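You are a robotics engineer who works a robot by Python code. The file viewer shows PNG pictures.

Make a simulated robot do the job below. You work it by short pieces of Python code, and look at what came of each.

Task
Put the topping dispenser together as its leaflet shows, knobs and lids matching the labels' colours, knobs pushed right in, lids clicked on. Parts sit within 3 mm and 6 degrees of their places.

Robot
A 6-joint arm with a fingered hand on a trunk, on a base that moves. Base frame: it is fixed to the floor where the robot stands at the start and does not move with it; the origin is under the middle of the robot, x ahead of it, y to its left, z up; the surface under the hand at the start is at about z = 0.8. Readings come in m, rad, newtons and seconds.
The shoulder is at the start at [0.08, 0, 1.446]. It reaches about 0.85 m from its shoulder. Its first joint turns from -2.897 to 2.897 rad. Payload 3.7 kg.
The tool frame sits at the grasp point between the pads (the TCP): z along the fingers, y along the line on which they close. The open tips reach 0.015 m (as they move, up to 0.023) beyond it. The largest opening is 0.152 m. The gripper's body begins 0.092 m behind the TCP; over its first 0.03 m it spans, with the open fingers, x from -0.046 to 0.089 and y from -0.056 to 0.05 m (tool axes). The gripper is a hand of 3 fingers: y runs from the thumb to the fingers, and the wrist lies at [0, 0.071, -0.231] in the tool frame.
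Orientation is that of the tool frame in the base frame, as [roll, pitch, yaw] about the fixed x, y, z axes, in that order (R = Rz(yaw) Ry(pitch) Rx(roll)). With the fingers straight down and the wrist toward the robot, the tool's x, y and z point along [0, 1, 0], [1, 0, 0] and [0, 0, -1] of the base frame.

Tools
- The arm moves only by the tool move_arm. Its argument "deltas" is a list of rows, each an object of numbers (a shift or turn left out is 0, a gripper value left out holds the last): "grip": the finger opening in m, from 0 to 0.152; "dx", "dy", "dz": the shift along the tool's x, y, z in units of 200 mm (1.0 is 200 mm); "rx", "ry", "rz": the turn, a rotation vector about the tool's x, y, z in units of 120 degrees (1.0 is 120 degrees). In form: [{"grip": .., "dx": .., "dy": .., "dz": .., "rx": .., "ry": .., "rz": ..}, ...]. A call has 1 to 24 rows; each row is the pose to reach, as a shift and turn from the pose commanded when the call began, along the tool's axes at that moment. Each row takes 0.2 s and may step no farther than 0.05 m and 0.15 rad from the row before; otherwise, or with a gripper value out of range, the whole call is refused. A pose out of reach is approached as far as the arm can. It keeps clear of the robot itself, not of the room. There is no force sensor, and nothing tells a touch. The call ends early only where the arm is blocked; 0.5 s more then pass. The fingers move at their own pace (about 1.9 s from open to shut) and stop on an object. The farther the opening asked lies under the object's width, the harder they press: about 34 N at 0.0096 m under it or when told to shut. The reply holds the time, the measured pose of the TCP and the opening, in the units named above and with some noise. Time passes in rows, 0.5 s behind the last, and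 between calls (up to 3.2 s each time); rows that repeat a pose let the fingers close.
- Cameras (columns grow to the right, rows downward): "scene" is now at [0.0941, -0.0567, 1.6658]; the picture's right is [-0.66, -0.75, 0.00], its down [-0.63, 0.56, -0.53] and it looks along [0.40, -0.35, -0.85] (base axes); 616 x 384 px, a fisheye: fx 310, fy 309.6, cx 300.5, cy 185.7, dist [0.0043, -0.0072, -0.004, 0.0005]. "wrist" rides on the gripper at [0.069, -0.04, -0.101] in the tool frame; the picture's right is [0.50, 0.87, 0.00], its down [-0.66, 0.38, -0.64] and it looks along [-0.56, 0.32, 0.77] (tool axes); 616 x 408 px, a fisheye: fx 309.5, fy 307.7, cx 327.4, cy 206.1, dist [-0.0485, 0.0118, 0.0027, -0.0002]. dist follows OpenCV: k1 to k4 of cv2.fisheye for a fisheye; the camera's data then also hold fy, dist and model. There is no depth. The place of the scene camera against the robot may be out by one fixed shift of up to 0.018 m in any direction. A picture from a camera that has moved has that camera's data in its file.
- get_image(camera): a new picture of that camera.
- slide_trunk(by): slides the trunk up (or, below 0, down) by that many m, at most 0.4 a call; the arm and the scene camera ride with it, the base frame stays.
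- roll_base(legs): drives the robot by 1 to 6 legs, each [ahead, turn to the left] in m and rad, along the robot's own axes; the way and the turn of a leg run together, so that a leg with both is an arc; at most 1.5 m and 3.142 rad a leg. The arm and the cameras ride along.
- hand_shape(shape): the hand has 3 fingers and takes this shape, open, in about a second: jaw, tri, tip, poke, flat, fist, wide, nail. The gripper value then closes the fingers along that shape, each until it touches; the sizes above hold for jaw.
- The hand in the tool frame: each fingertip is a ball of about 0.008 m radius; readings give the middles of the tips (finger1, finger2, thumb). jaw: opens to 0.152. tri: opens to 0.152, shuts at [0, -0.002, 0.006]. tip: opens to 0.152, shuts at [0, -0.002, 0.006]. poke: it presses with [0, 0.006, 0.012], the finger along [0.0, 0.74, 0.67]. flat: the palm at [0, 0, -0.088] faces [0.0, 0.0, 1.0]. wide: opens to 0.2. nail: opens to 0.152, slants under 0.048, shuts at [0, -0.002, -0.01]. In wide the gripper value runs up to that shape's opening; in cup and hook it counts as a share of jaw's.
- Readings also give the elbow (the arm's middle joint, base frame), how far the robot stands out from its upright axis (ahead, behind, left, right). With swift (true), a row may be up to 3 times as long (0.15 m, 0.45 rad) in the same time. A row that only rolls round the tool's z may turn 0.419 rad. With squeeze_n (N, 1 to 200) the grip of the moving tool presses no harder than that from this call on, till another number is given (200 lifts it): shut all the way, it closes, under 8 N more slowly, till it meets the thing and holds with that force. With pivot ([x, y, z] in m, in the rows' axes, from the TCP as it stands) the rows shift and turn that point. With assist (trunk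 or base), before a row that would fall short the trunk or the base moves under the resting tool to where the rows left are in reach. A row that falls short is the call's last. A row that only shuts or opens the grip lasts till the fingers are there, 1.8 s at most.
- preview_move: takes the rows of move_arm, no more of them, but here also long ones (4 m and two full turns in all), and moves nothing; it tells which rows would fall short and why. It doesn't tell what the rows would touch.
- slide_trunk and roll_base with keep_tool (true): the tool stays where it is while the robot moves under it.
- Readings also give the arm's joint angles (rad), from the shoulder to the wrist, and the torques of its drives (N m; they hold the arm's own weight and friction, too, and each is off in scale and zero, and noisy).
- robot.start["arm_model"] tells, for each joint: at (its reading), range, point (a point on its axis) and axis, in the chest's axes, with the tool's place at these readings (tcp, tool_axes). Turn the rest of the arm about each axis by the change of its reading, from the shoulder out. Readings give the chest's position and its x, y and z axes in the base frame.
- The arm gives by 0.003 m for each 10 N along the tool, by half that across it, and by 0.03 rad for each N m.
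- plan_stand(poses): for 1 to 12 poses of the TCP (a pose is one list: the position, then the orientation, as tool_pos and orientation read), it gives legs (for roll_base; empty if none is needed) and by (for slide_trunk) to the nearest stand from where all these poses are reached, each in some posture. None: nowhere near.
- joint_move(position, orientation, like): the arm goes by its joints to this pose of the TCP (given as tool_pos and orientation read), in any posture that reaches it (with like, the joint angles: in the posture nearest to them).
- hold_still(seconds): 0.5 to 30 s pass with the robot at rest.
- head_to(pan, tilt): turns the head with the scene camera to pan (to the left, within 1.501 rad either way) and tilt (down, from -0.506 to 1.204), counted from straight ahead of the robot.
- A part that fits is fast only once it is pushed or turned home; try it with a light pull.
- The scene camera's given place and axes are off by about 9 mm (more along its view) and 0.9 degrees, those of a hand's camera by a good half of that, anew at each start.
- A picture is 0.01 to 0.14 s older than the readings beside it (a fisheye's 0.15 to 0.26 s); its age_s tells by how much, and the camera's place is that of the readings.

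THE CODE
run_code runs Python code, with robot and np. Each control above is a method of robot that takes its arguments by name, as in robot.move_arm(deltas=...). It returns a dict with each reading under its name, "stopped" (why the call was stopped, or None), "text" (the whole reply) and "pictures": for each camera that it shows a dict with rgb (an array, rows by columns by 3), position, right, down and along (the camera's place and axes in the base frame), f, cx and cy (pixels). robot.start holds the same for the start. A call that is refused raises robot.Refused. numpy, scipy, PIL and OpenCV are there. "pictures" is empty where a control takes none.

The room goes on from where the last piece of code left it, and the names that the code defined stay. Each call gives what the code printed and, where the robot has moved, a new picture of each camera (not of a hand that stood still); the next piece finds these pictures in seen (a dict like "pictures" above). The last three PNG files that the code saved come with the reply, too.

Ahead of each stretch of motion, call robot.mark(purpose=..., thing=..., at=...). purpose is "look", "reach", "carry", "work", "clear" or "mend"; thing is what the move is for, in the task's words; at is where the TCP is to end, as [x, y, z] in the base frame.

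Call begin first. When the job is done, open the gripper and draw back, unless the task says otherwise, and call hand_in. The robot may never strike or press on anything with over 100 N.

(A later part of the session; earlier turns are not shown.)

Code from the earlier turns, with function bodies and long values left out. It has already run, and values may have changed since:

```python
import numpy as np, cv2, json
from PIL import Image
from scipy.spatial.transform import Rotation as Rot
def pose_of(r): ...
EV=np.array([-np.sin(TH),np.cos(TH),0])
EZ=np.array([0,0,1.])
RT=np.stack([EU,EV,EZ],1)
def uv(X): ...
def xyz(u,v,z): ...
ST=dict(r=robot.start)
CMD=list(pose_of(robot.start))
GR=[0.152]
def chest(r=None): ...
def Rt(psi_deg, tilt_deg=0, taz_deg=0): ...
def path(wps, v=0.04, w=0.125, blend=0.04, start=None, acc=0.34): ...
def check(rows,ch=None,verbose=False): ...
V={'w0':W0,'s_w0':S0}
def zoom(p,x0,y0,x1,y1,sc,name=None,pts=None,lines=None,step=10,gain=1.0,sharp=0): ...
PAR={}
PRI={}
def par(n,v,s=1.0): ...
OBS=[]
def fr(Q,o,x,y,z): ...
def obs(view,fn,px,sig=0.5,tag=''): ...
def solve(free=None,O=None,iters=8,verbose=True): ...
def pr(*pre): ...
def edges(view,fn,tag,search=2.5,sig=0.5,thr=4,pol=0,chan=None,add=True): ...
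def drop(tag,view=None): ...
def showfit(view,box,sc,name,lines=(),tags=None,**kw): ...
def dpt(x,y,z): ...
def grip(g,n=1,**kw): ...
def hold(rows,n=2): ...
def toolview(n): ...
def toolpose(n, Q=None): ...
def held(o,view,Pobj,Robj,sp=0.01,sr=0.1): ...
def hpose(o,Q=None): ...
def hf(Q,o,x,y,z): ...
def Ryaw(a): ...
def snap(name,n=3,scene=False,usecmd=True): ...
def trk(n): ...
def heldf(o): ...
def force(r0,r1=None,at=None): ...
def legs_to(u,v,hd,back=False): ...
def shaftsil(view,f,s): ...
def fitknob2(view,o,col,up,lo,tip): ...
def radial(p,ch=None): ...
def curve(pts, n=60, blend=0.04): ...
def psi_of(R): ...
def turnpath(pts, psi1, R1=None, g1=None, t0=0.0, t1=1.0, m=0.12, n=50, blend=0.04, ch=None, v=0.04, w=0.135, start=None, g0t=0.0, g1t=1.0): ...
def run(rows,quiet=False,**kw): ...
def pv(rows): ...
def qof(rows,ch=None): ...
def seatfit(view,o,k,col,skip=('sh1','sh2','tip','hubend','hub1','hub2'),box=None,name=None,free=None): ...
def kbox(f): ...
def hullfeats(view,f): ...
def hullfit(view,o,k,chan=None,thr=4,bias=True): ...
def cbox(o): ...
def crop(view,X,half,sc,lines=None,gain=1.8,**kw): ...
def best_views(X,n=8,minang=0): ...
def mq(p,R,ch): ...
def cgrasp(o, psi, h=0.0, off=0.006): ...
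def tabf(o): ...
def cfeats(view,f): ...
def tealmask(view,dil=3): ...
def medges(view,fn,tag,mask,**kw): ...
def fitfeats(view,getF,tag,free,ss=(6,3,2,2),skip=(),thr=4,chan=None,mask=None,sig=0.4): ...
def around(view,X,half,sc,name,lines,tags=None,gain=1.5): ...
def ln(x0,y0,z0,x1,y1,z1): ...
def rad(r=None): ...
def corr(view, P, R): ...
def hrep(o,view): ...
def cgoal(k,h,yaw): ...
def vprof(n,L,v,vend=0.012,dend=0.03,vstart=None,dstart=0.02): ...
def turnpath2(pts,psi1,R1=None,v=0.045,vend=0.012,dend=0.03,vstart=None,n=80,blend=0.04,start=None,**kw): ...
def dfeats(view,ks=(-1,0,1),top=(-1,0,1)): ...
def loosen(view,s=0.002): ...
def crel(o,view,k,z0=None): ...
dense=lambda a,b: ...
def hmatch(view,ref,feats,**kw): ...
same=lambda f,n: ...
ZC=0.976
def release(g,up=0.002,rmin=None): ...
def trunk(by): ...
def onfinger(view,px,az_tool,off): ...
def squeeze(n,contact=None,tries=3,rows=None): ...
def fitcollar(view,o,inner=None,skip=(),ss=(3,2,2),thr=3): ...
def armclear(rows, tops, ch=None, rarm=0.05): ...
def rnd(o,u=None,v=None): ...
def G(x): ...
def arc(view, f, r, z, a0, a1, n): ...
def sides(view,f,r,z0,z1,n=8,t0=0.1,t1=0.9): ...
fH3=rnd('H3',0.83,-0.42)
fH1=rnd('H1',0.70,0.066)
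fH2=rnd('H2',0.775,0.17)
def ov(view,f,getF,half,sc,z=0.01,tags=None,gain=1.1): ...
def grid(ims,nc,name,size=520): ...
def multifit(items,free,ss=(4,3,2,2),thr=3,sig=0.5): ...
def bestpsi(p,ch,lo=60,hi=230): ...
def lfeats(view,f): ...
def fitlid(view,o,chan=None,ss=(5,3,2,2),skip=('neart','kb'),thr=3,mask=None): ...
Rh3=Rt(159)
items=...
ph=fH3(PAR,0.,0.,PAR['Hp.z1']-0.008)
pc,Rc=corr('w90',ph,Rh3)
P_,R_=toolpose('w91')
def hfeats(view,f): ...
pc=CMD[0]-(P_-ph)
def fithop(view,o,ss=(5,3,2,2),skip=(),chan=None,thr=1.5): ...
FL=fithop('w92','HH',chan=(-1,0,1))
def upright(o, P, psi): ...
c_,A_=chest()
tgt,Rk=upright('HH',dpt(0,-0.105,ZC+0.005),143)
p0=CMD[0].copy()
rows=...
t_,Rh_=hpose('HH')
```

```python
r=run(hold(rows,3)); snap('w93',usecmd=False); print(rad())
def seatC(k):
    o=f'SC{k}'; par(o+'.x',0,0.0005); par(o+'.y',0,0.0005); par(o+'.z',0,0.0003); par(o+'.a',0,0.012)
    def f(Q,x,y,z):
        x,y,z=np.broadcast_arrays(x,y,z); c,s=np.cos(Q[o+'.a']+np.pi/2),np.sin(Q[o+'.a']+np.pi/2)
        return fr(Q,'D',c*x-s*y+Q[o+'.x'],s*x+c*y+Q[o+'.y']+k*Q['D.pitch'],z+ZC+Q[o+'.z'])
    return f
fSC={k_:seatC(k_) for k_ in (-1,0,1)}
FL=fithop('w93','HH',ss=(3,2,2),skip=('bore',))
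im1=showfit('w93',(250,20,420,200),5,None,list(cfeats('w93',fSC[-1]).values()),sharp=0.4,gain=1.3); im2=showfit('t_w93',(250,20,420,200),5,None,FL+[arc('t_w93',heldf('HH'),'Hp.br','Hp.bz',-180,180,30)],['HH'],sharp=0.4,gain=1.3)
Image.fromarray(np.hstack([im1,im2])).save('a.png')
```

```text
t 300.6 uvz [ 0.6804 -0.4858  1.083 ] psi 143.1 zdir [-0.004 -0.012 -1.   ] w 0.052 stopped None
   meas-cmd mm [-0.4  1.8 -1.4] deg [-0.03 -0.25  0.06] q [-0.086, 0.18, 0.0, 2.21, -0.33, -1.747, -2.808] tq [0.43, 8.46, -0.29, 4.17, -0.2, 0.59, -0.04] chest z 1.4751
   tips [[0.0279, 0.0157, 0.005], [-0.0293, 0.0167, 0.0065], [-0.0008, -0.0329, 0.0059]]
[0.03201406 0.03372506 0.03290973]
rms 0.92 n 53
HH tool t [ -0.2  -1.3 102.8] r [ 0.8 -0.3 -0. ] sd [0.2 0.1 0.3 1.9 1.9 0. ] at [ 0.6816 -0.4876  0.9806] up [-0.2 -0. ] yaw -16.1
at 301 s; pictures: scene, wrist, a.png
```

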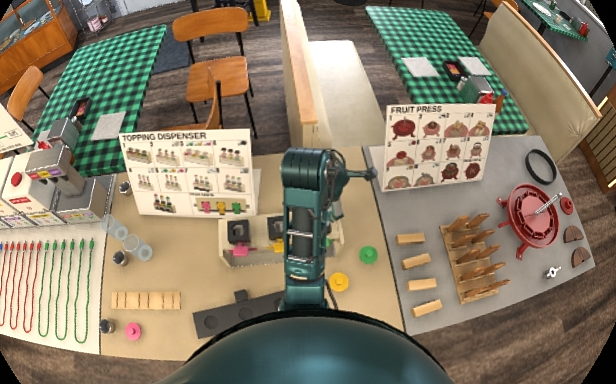

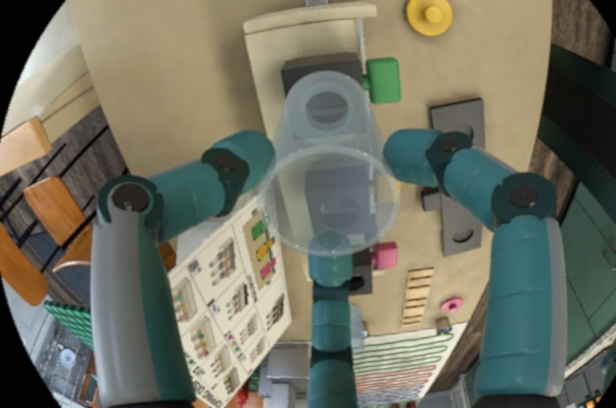

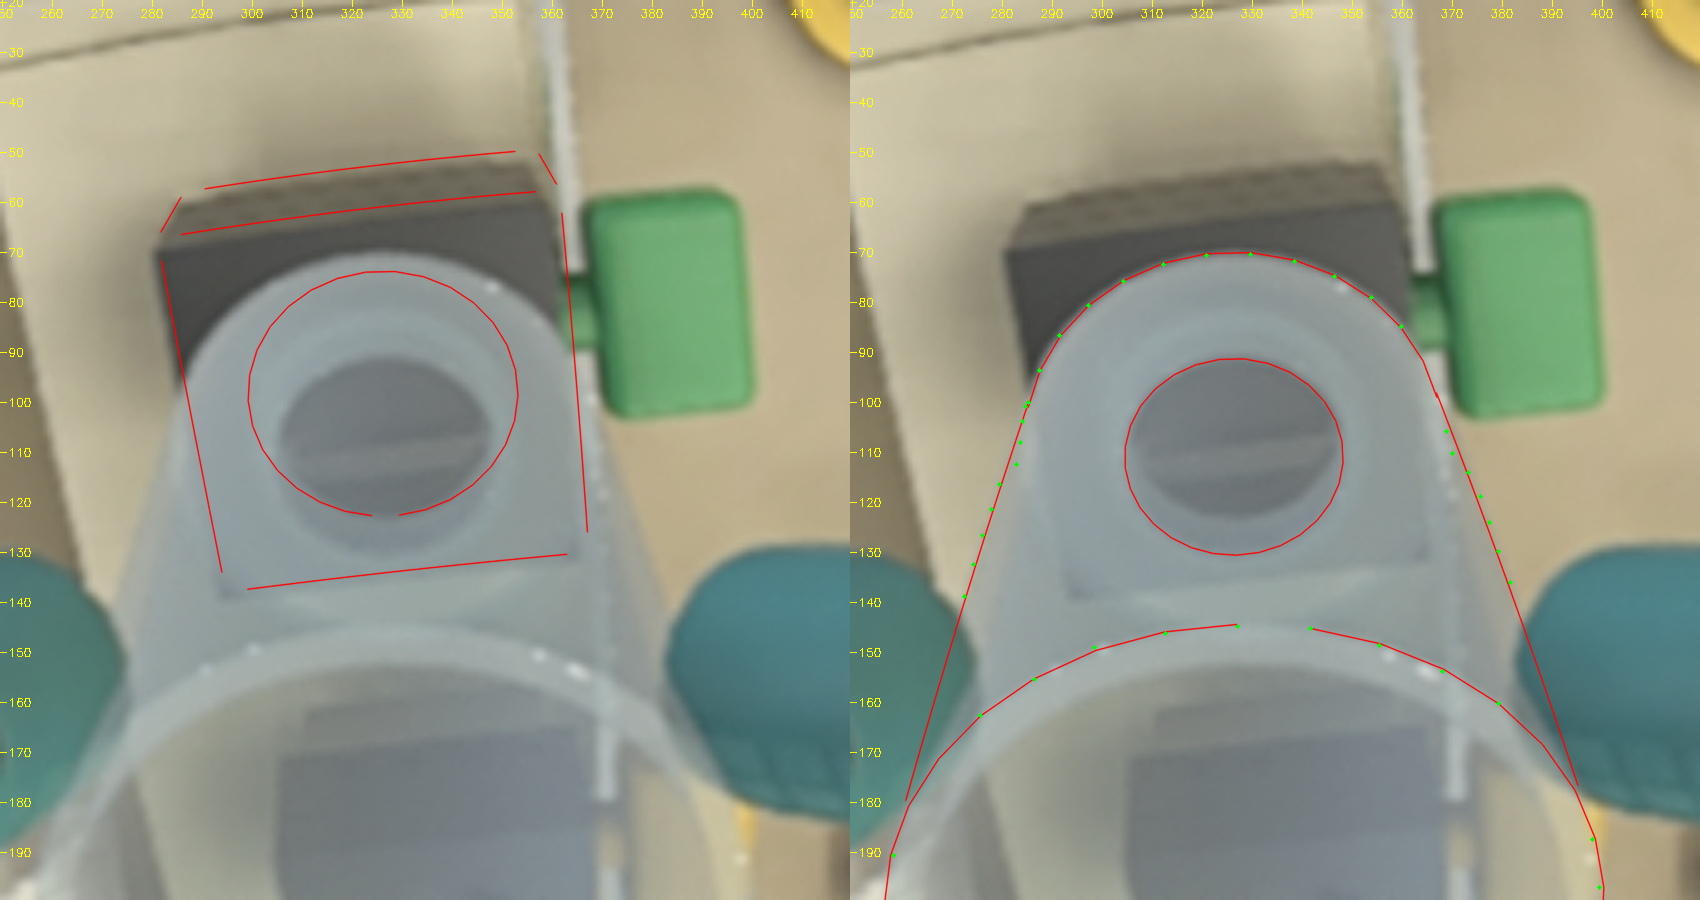

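```python
def regcollar(view,k,skip=('hole',),ss=(4,3,2),thr=2.0,loose=0.0015,extra=()):
    loosen(view,loose); PRI[view+'.t2']=(0,0.0009); mk=tealmask(view)
    for i,s in enumerate(ss):
        drop('Dm',view); F={n:v for n,v in cfeats(view,fSC[k]).items() if not any(n.startswith(x) for x in skip)}
        for n,fn in F.items(): medges(view,fn,'Dm',mk,search=s,thr=thr,sig=0.4)
        for fn,px in extra: obs(view,fn,px,0.5,'Dm')
        solve(lambda n:n.startswith(view+'.') or n==f'SC{k}.a',[o for o in OBS if o['view']==view and o['tag']=='Dm'],verbose=i==len(ss)-1)
    pr(view+'.t'); return list(F.values())
def rrel(o,view,P):
    Pt,R=toolpose(view); t,Rh=hpose(o); Ro=RT.T@R@Rh; d=(Pt+R@t-P)@RT*1000; print(o,'origin from goal mm',np.round(d,2),'up',np.round(np.degrees(Ro[:2,2]),1)); return d
FLc=regcollar('w93',-1); rrel('HH','w93',fSC[-1](PAR,0.,0.,0.)); 
showfit('w93',(260,30,400,160),8,'a.png',FLc,['Dm'],sharp=0.4,gain=1.3);
```

```text
rms 1.3 n 76
  off w93 Dm [-1.1 -1.7 -2.1  1.4]
w93.t0=-1.1(0.2)  w93.t1=-0.8(0.2)  w93.t2=-1.3(0.4)
HH origin from goal mm [-0.55  0.63  3.26] up [-0.2 -0. ]
at 301 s; pictures: a.png
```

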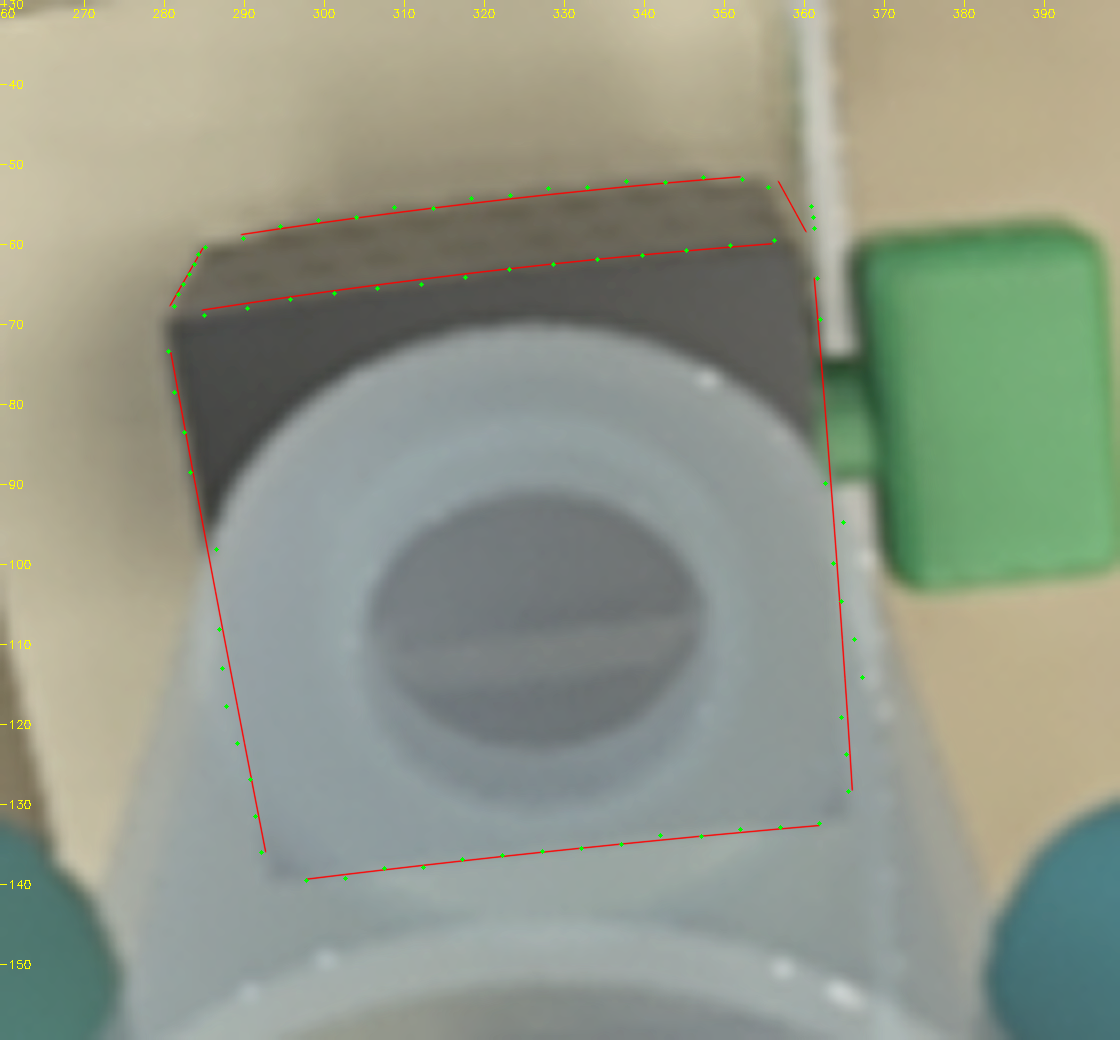

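```python
def insert(d,first,total,push=0.0018,sp=0.003,lim=0.0025):
    # d: offset (mm, table axes) to take out; then down by first, and on to total+push if free
    r0=ST['r']; z0=pose_of(r0)[0][2]; P=CMD[0]-RT@np.array([d[0],d[1],0])/1000; R=CMD[1]; g=GR[0]
    r=run(hold([(P,R,g)]+path([(P-EZ*first,R,None,sp)],start=(P,R,g)),1),quiet=True); lag=first-(z0-pose_of(r)[0][2]); F=force(r0); print('short by mm',round(lag*1000,1))
    if lag>lim or F[2]<-7: print('CAUGHT'); return False
    r=run(hold(path([(P-EZ*(total+push),R,None,sp)]),2)); force(r0); print('went down mm',round((z0-pose_of(r)[0][2])*1000,1)); return True
robot.mark(purpose='work',thing='clear hopper',at=[float(x) for x in CMD[0]-EZ*0.016])
d_=rrel('HH','w93',fSC[-1](PAR,0.,0.,0.))
ok=insert(d_,0.009,d_[2]/1000+0.0114)
snap('w94',usecmd=False); FL=fithop('w94','HH',ss=(4,2,2),skip=('bore',)); FLc=regcollar('w94',-1,skip=('hole','v')); rrel('HH','w94',fSC[-1](PAR,0.,0.,0.))
im1=showfit('w94',(250,30,420,200),5,None,FLc,['Dm'],sharp=0.4,gain=1.3); im2=showfit('t_w94',(250,30,420,200),5,None,FL,['HH'],sharp=0.4,gain=1.3)
Image.fromarray(np.hstack([im1,im2])).save('a.png')
```

```text
HH origin from goal mm [-0.55  0.63  3.26] up [-0.2 -0. ]
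force by the hand (u,v,z) N [-0.2  0.   0.5]
short by mm 1.8
t 304.8 uvz [ 0.6796 -0.4868  1.0692] psi 143.1 zdir [-0.003 -0.013 -1.   ] w 0.0525 stopped None
   meas-cmd mm [-1.7  1.5  1.2] deg [-0.07 -0.29  0.07] q [-0.086, 0.154, 0.0, 2.176, -0.328, -1.688, -2.789] tq [0.38, 6.69, -0.16, 2.96, -0.12, 0.38, -0.14] chest z 1.4752
   tips [[0.0279, 0.0157, 0.005], [-0.029, 0.0174, 0.0056], [-0.0008, -0.0329, 0.0059]]
force by the hand (u,v,z) N [ 0.  -0.5 -4.5]
went down mm 13.8
rms 0.97 n 53
HH tool t [ -0.3  -0.8 101.9] r [ 1.2 -0.1 -0. ] sd [0.2 0.1 0.3 2.  1.8 0. ] at [ 0.6808 -0.4875  0.9667] up [-0.1 -0.4] yaw -16.1
rms 1.64 n 62
w94.t0=0.0(0.2)  w94.t1=-2.0(0.2)  w94.t2=-0.1(0.4)
HH origin from goal mm [ 0.17  0.   -9.47] up [-0.1 -0.4]
at 305 s; pictures: scene, wrist, a.png
```

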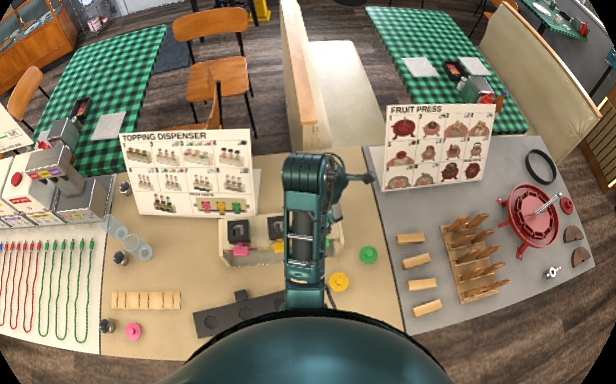

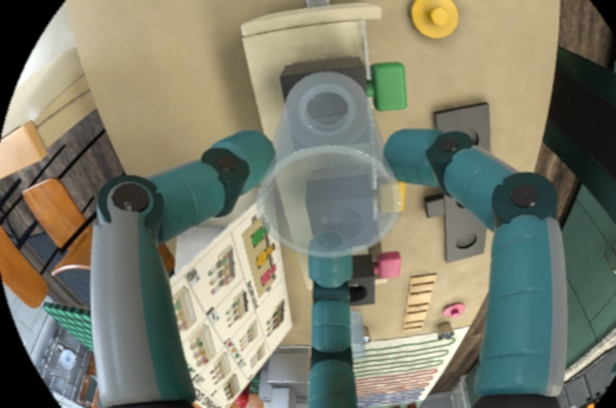

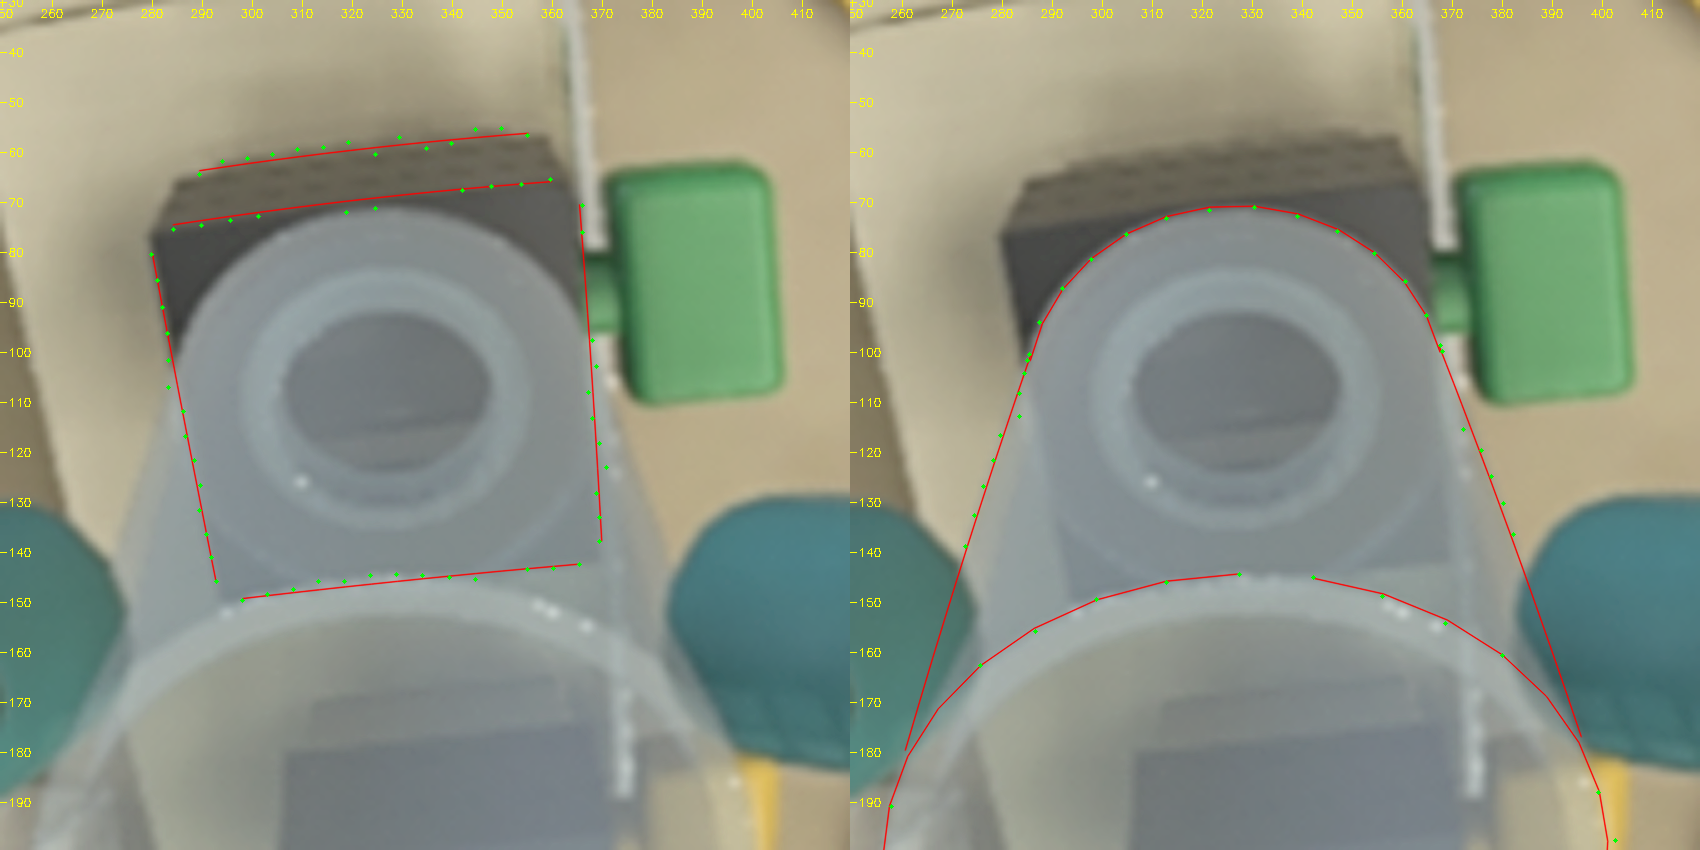

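```python
robot.mark(purpose='clear',thing='clear hopper',at=[float(x) for x in CMD[0]+EZ*0.05])
release(0.070,0.002)
rows=path([(CMD[0]+EZ*0.048,None,None,0.018)]); check(rows)
r=run(hold(rows,2)); snap('w95',scene=True,usecmd=False)
for nm,p_ in (('c1',xyz(0.45,0.2,0.83)),('c2',xyz(0.68,0.155,0.83)),('c3',xyz(0.94,0.17,0.83))): print(nm,best_views(p_,8))
print(best_views(xyz(0.54,-0.25,0.82),10))
```

```text
released [0.04307772 0.04224654 0.04250188]
rows 6 min margin 0.13 max joint step 0.05 lowest elbow 1.14 end q [-0.09  0.26  2.26 -0.34 -1.88 -2.86]
t 307.7 uvz [ 0.6799 -0.4859  1.1183] psi 143.0 zdir [-0.004 -0.012 -1.   ] w 0.07 stopped None
   meas-cmd mm [-1.4  2.3  0.3] deg [-0.03 -0.25 -0.05] q [-0.089, 0.255, 0.0, 2.272, -0.342, -1.876, -2.852] tq [0.3, 9.1, -0.45, 3.24, -0.08, 0.55, -0.07] chest z 1.4751
   tips [[0.0365, 0.0221, 0.0058], [-0.0366, 0.0211, 0.0062], [0.0004, -0.0425, 0.0059]]
c1 [(0.197, 'w0', [273.0, 60.0], 99, 74), (0.313, 'w5', [587.0, 174.0], -85, 18), (0.313, 'w7', [587.0, 174.0], -85, 18), (0.313, 'w8', [587.0, 174.0], -85, 18), (0.314, 'w6', [587.0, 174.0], -85, 18), (0.328, 'w9', [561.0, 146.0], -86, 25), (0.332, 'w4', [562.0, 148.0], -86, 25), (0.364, 'w1', [392.0, 93.0], -108, 62)]
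c2 [(0.256, 'w69', [132.0, 309.0], -85, 22), (0.279, 'w68', [148.0, 264.0], -84, 30), (0.32, 'w0', [417.0, 264.0], 158, 36), (0.34, 'w5', [408.0, 313.0], -129, 17), (0.34, 'w6', [408.0, 313.0], -129, 17), (0.34, 'w7', [408.0, 312.0], -129, 17), (0.34, 'w8', [408.0, 312.0], -129, 17), (0.354, 'w9', [396.0, 282.0], -129, 23)]
c3 [(0.468, 'w74', [253.0, 369.0], -125, 18), (0.54, 'w0', [498.0, 324.0], 171, 21), (0.546, 'w5', [310.0, 376.0], -150, 10), (0.546, 'w6', [310.0, 376.0], -150, 10), (0.546, 'w7', [310.0, 376.0], -150, 10), (0.546, 'w8', [310.0, 376.0], -150, 10), (0.555, 'w9', [305.0, 355.0], -150, 14), (0.558, 'w4', [308.0, 356.0], -150, 14)]
[(0.238, 'w61', [378.0, 100.0], -106, 64), (0.239, 'w62', [399.0, 95.0], -96, 66), (0.243, 'w63', [449.0, 75.0], -71, 65), (0.274, 'w64', [437.0, 62.0], -72, 68), (0.3, 'w32', [450.0, 184.0], -91, 48), (0.301, 'w31', [429.0, 196.0], -97, 48), (0.301, 'w36', [483.0, 172.0], -81, 47), (0.302, 'w33', [482.0, 172.0], -81, 47), (0.302, 'w34', [484.0, 171.0], -80, 47), (0.302, 'w35', [484.0, 171.0], -80, 47)]
at 308 s; pictures: scene, wrist
```

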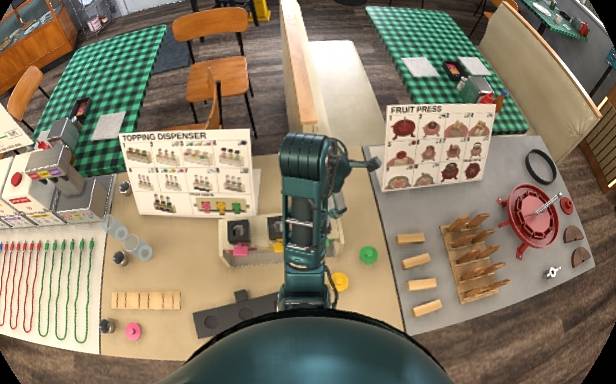

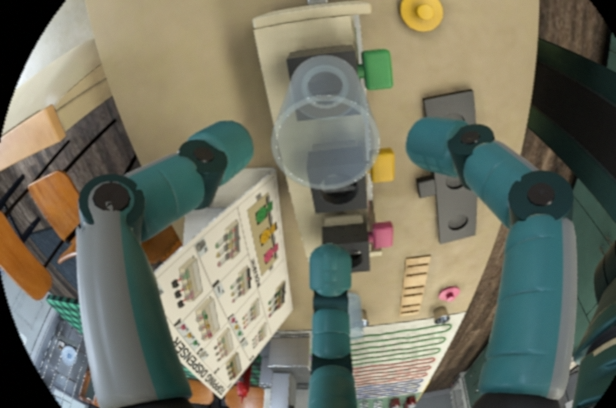

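```python
zoom(V['w0'],150,0,616,408,3,'a.png',sharp=0.3,step=20)
zoom(V['w1'],100,0,566,408,3,'b.png',sharp=0.3,step=20)
zoom(V['w9'],250,60,616,408,3,'c.png',sharp=0.3,step=20);
```

```text
at 308 s; pictures: a.png, b.png, c.png
```

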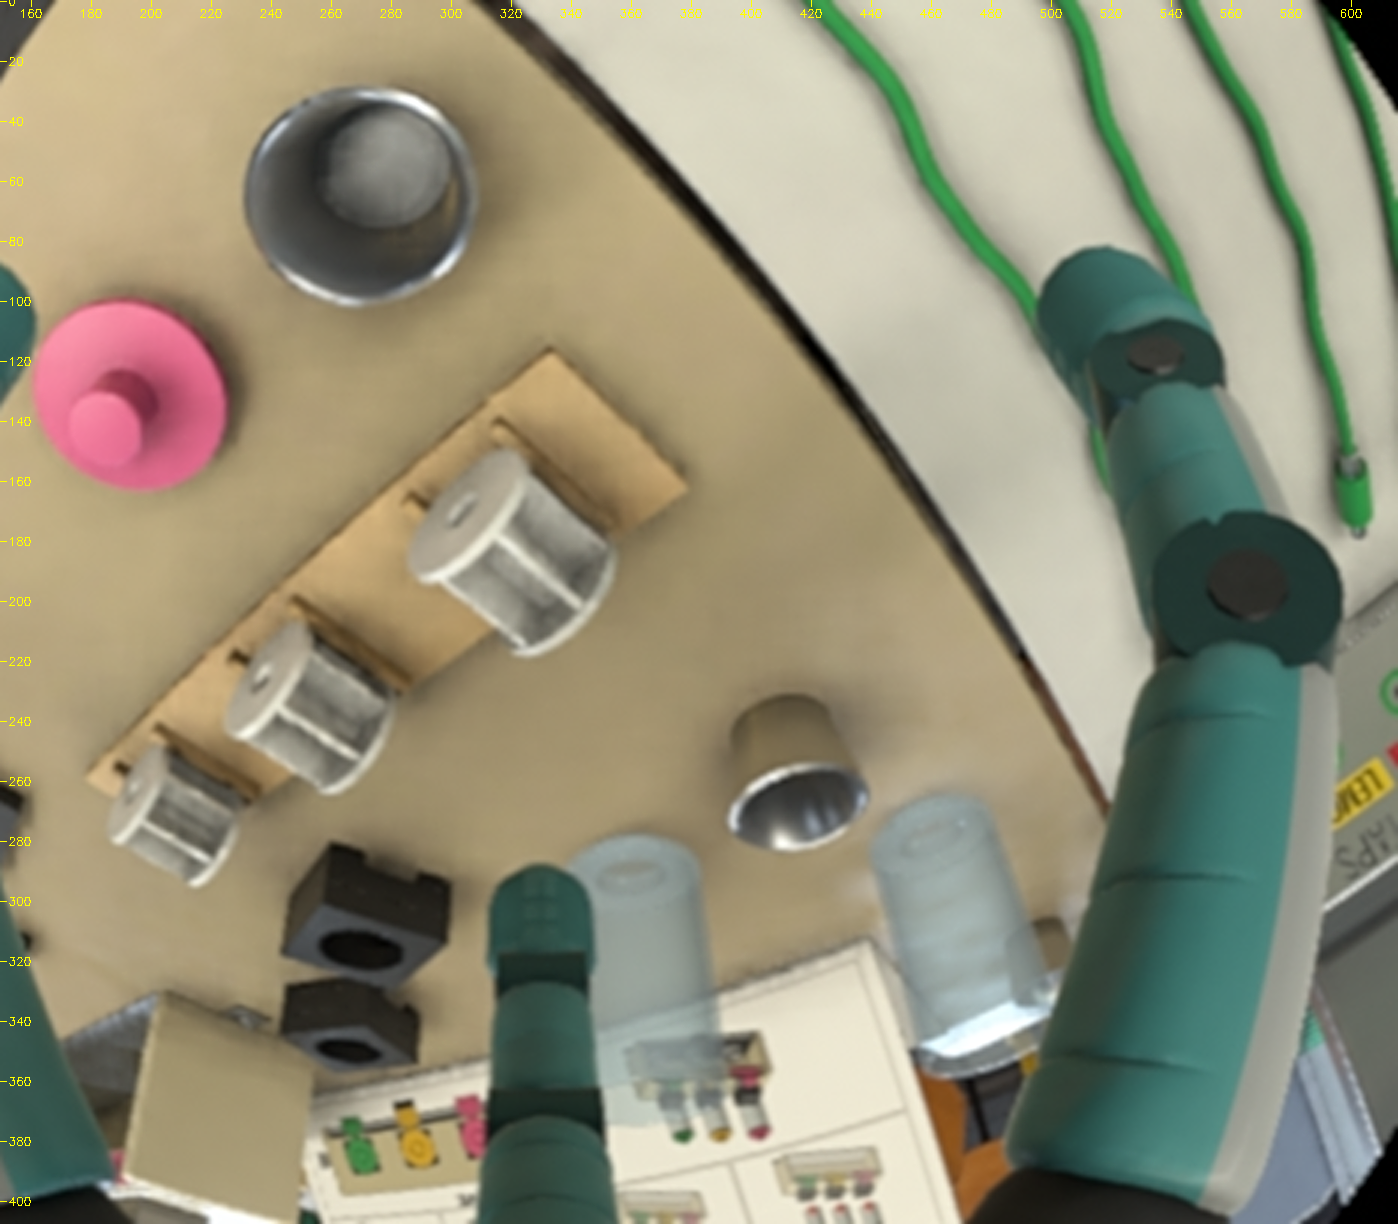

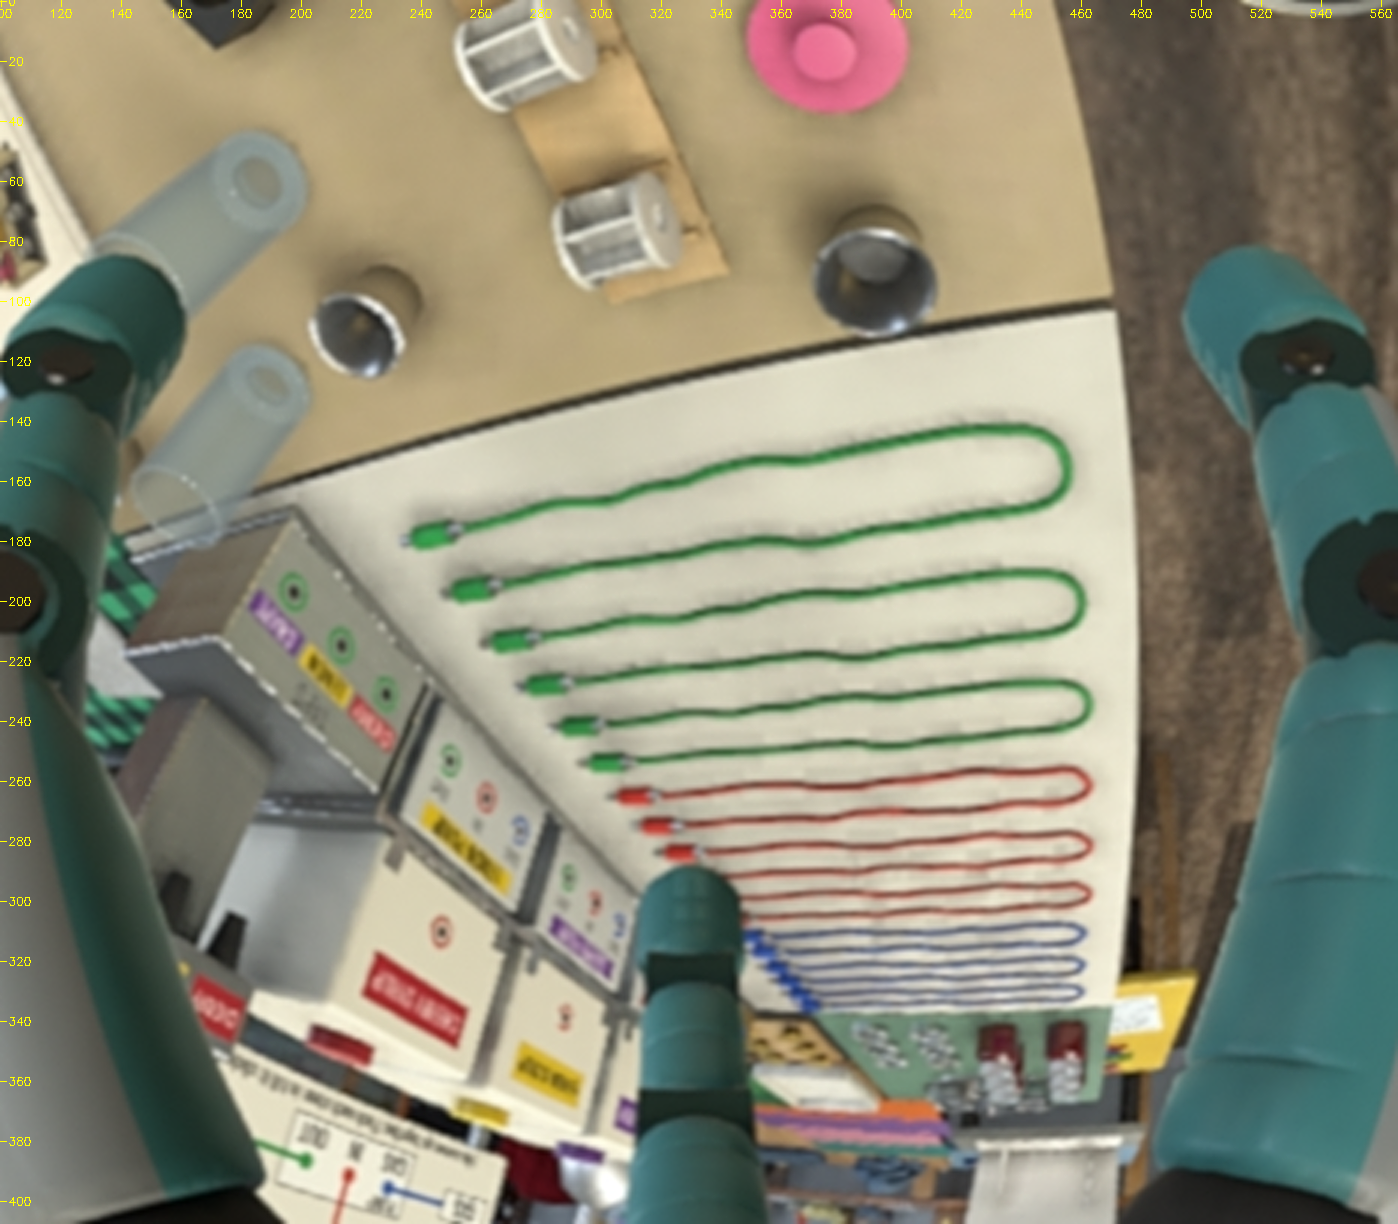

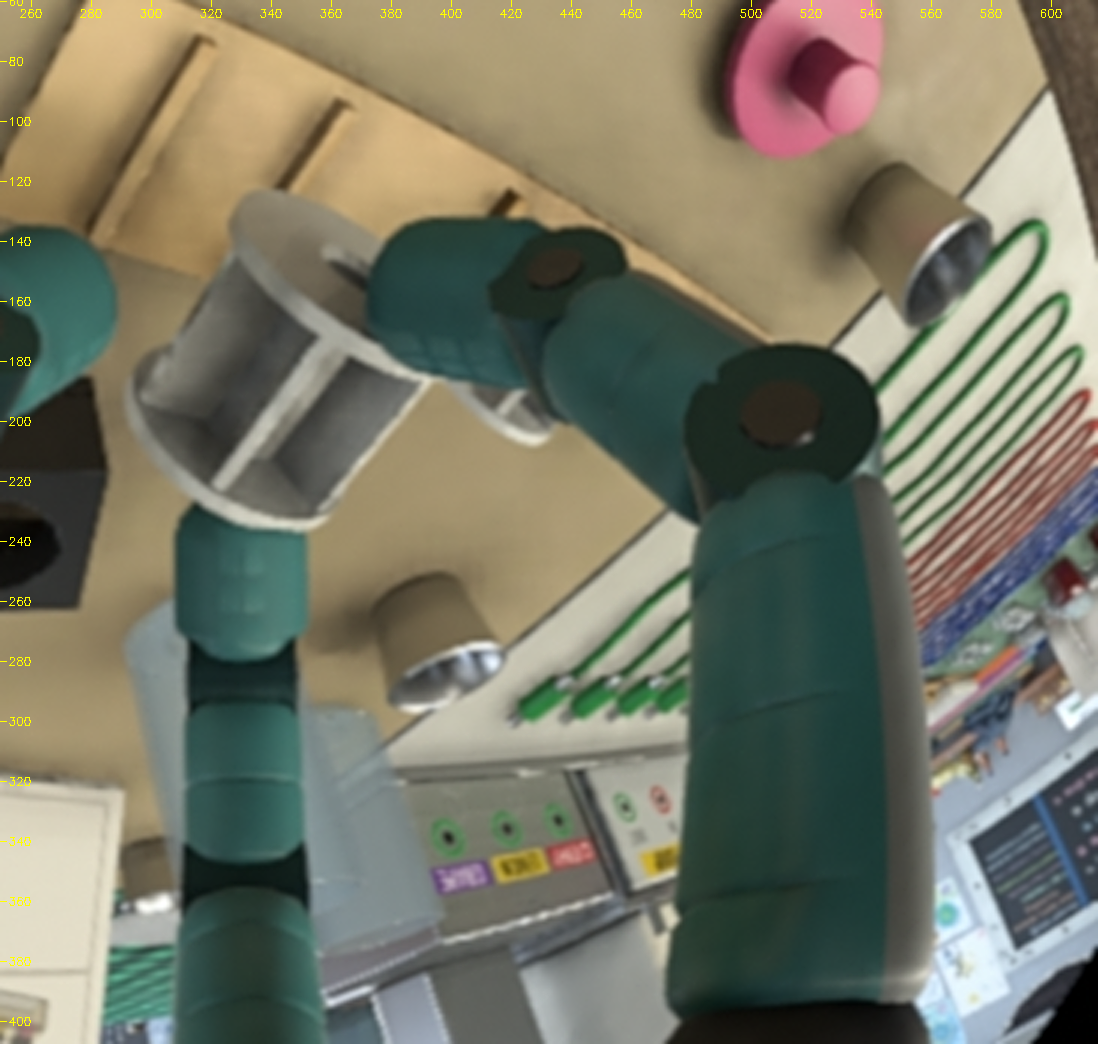

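```python
import inspect
for nm,X in dict(H1=xyz(0.70,0.066,0.85),H2=xyz(0.775,0.17,0.85),LP=xyz(0.44,0.1055,0.81),c1=xyz(0.45,0.2,0.82),c2=xyz(0.68,0.155,0.82),c3=xyz(0.94,0.17,0.82)).items():
    print(nm,best_views(X,8))
Image.fromarray(V['s_w95']['rgb']).resize((1232,768),Image.LANCZOS).save('a.png')
Image.fromarray(V['w9']['rgb']).resize((1232,816),Image.LANCZOS).save('b.png')
Image.fromarray(V['w1']['rgb']).resize((1232,816),Image.LANCZOS).save('c.png')
```

```text
H1 [(0.166, 'w69', [122.0, 272.0], -89, 27), (0.193, 'w68', [153.0, 214.0], -88, 39), (0.274, 'w75', [189.0, 361.0], -77, 17), (0.274, 'w76', [187.0, 363.0], -77, 16), (0.289, 'w5', [335.0, 343.0], -144, 16), (0.289, 'w74', [415.0, 327.0], -93, 25), (0.29, 'w6', [335.0, 343.0], -144, 16), (0.29, 'w7', [334.0, 343.0], -144, 16)]
H2 [(0.29, 'w68', [51.0, 230.0], -105, 25), (0.369, 'w75', [105.0, 352.0], -93, 12), (0.369, 'w76', [103.0, 352.0], -93, 12), (0.384, 'w0', [468.0, 304.0], 166, 26), (0.396, 'w74', [365.0, 371.0], -104, 18), (0.41, 'w5', [372.0, 358.0], -138, 11), (0.41, 'w6', [372.0, 358.0], -138, 11), (0.41, 'w7', [372.0, 357.0], -138, 11)]
LP [(0.236, 'w5', [555.0, 109.0], -81, 30), (0.236, 'w7', [554.0, 109.0], -81, 30), (0.236, 'w8', [554.0, 109.0], -81, 30), (0.237, 'w6', [555.0, 109.0], -81, 30), (0.256, 'w0', [191.0, 133.0], 90, 55), (0.259, 'w9', [520.0, 81.0], -81, 38), (0.262, 'w4', [521.0, 84.0], -81, 37), (0.342, 'w69', [378.0, 362.0], -36, 20)]
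c1 [(0.207, 'w0', [275.0, 57.0], 99, 75), (0.316, 'w5', [581.0, 167.0], -85, 20), (0.317, 'w6', [581.0, 167.0], -85, 20), (0.317, 'w7', [580.0, 167.0], -85, 20), (0.317, 'w8', [580.0, 167.0], -85, 20), (0.332, 'w9', [555.0, 140.0], -86, 26), (0.336, 'w4', [555.0, 142.0], -86, 26), (0.373, 'w1', [392.0, 89.0], -108, 63)]
c2 [(0.26, 'w69', [136.0, 299.0], -85, 24), (0.284, 'w68', [152.0, 256.0], -84, 32), (0.326, 'w0', [415.0, 257.0], 158, 38), (0.343, 'w5', [405.0, 305.0], -129, 18), (0.343, 'w6', [405.0, 305.0], -129, 18), (0.343, 'w7', [405.0, 304.0], -129, 18), (0.343, 'w8', [405.0, 304.0], -129, 18), (0.358, 'w9', [393.0, 274.0], -129, 24)]
c3 [(0.471, 'w74', [254.0, 363.0], -125, 19), (0.544, 'w0', [497.0, 319.0], 171, 22), (0.548, 'w5', [309.0, 371.0], -150, 11), (0.548, 'w6', [309.0, 371.0], -150, 11), (0.548, 'w7', [309.0, 371.0], -150, 11), (0.548, 'w8', [309.0, 371.0], -150, 11), (0.558, 'w9', [304.0, 350.0], -150, 15), (0.561, 'w4', [306.0, 351.0], -150, 15)]
at 308 s; pictures: a.png, b.png, c.png
```

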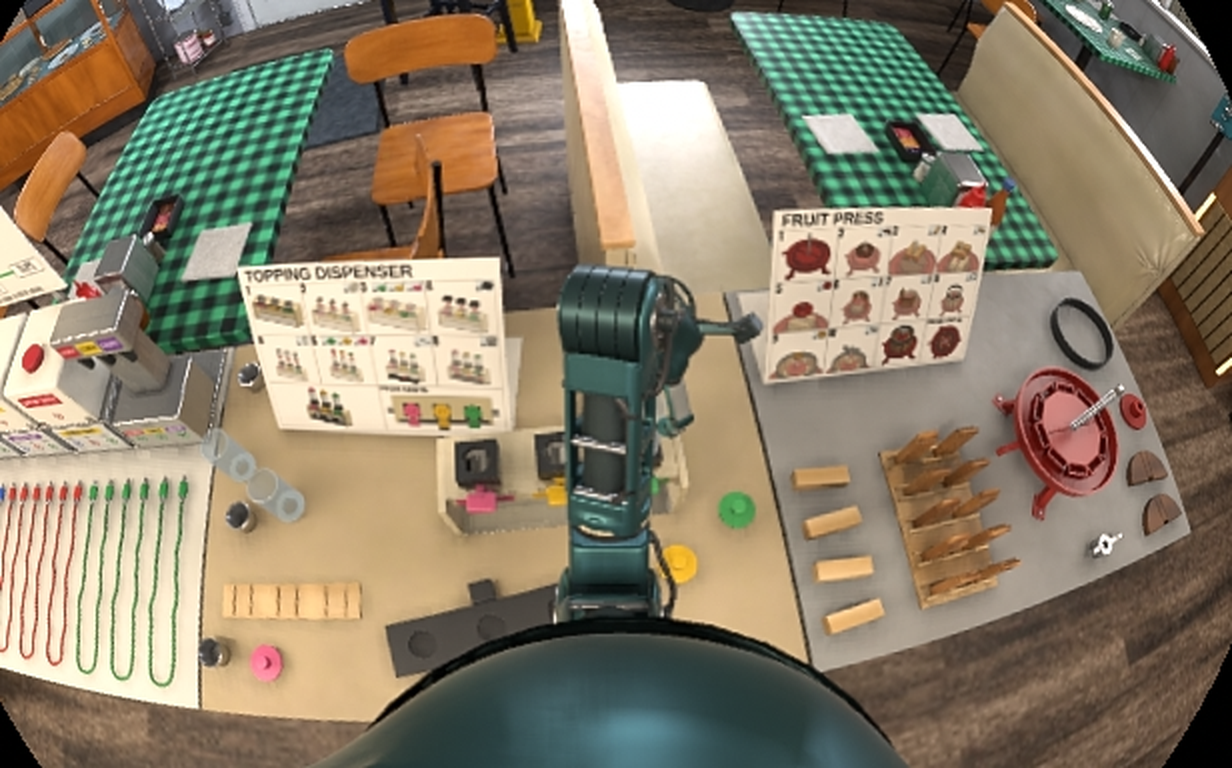

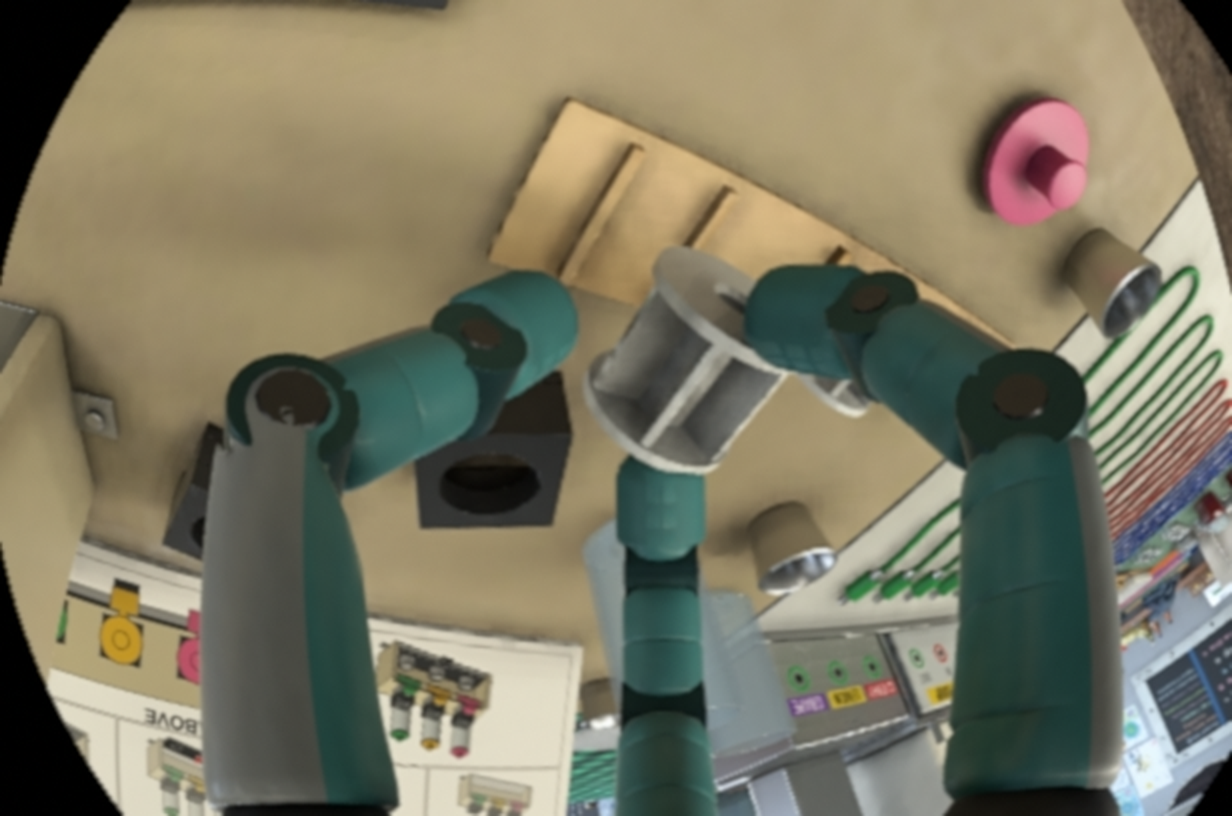

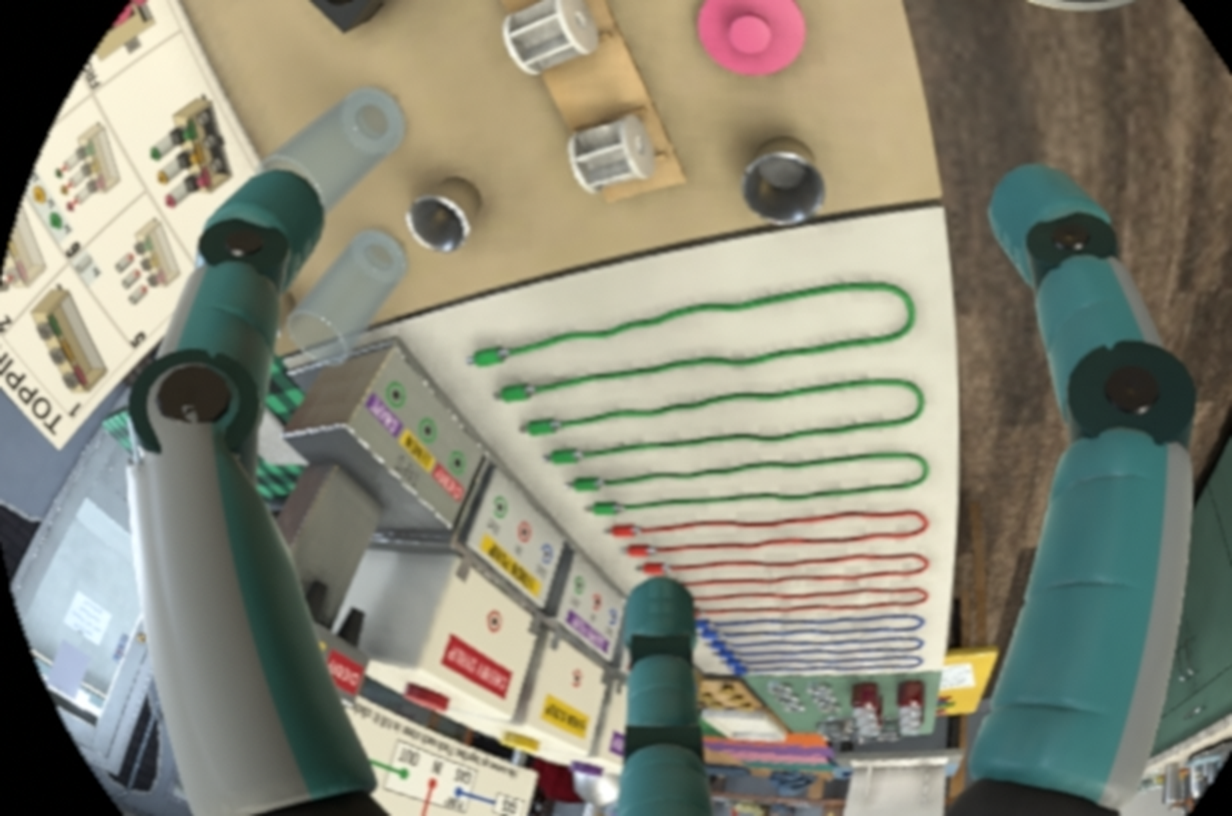

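```python
def sheet(ims,name,cols=2):
    w=max(i.size[0] for i in ims); h=max(i.size[1] for i in ims); rows_=(len(ims)+cols-1)//cols
    S=Image.new('RGB',(w*cols,h*rows_))
    for i,im in enumerate(ims): S.paste(im,((i%cols)*w,(i//cols)*h))
    S.save(name)
ims=[]
for vw in ('w68','w69','w1','w0'):
    L_=list(hfeats(vw,fH1).values())+list(hfeats(vw,fH2).values())
    around(vw,xyz(0.73,0.11,0.85),100,3,'t.png',L_); ims.append(Image.open('t.png').copy())
sheet(ims,'a.png')
```

```text
at 308 s; pictures: t.png, a.png
```

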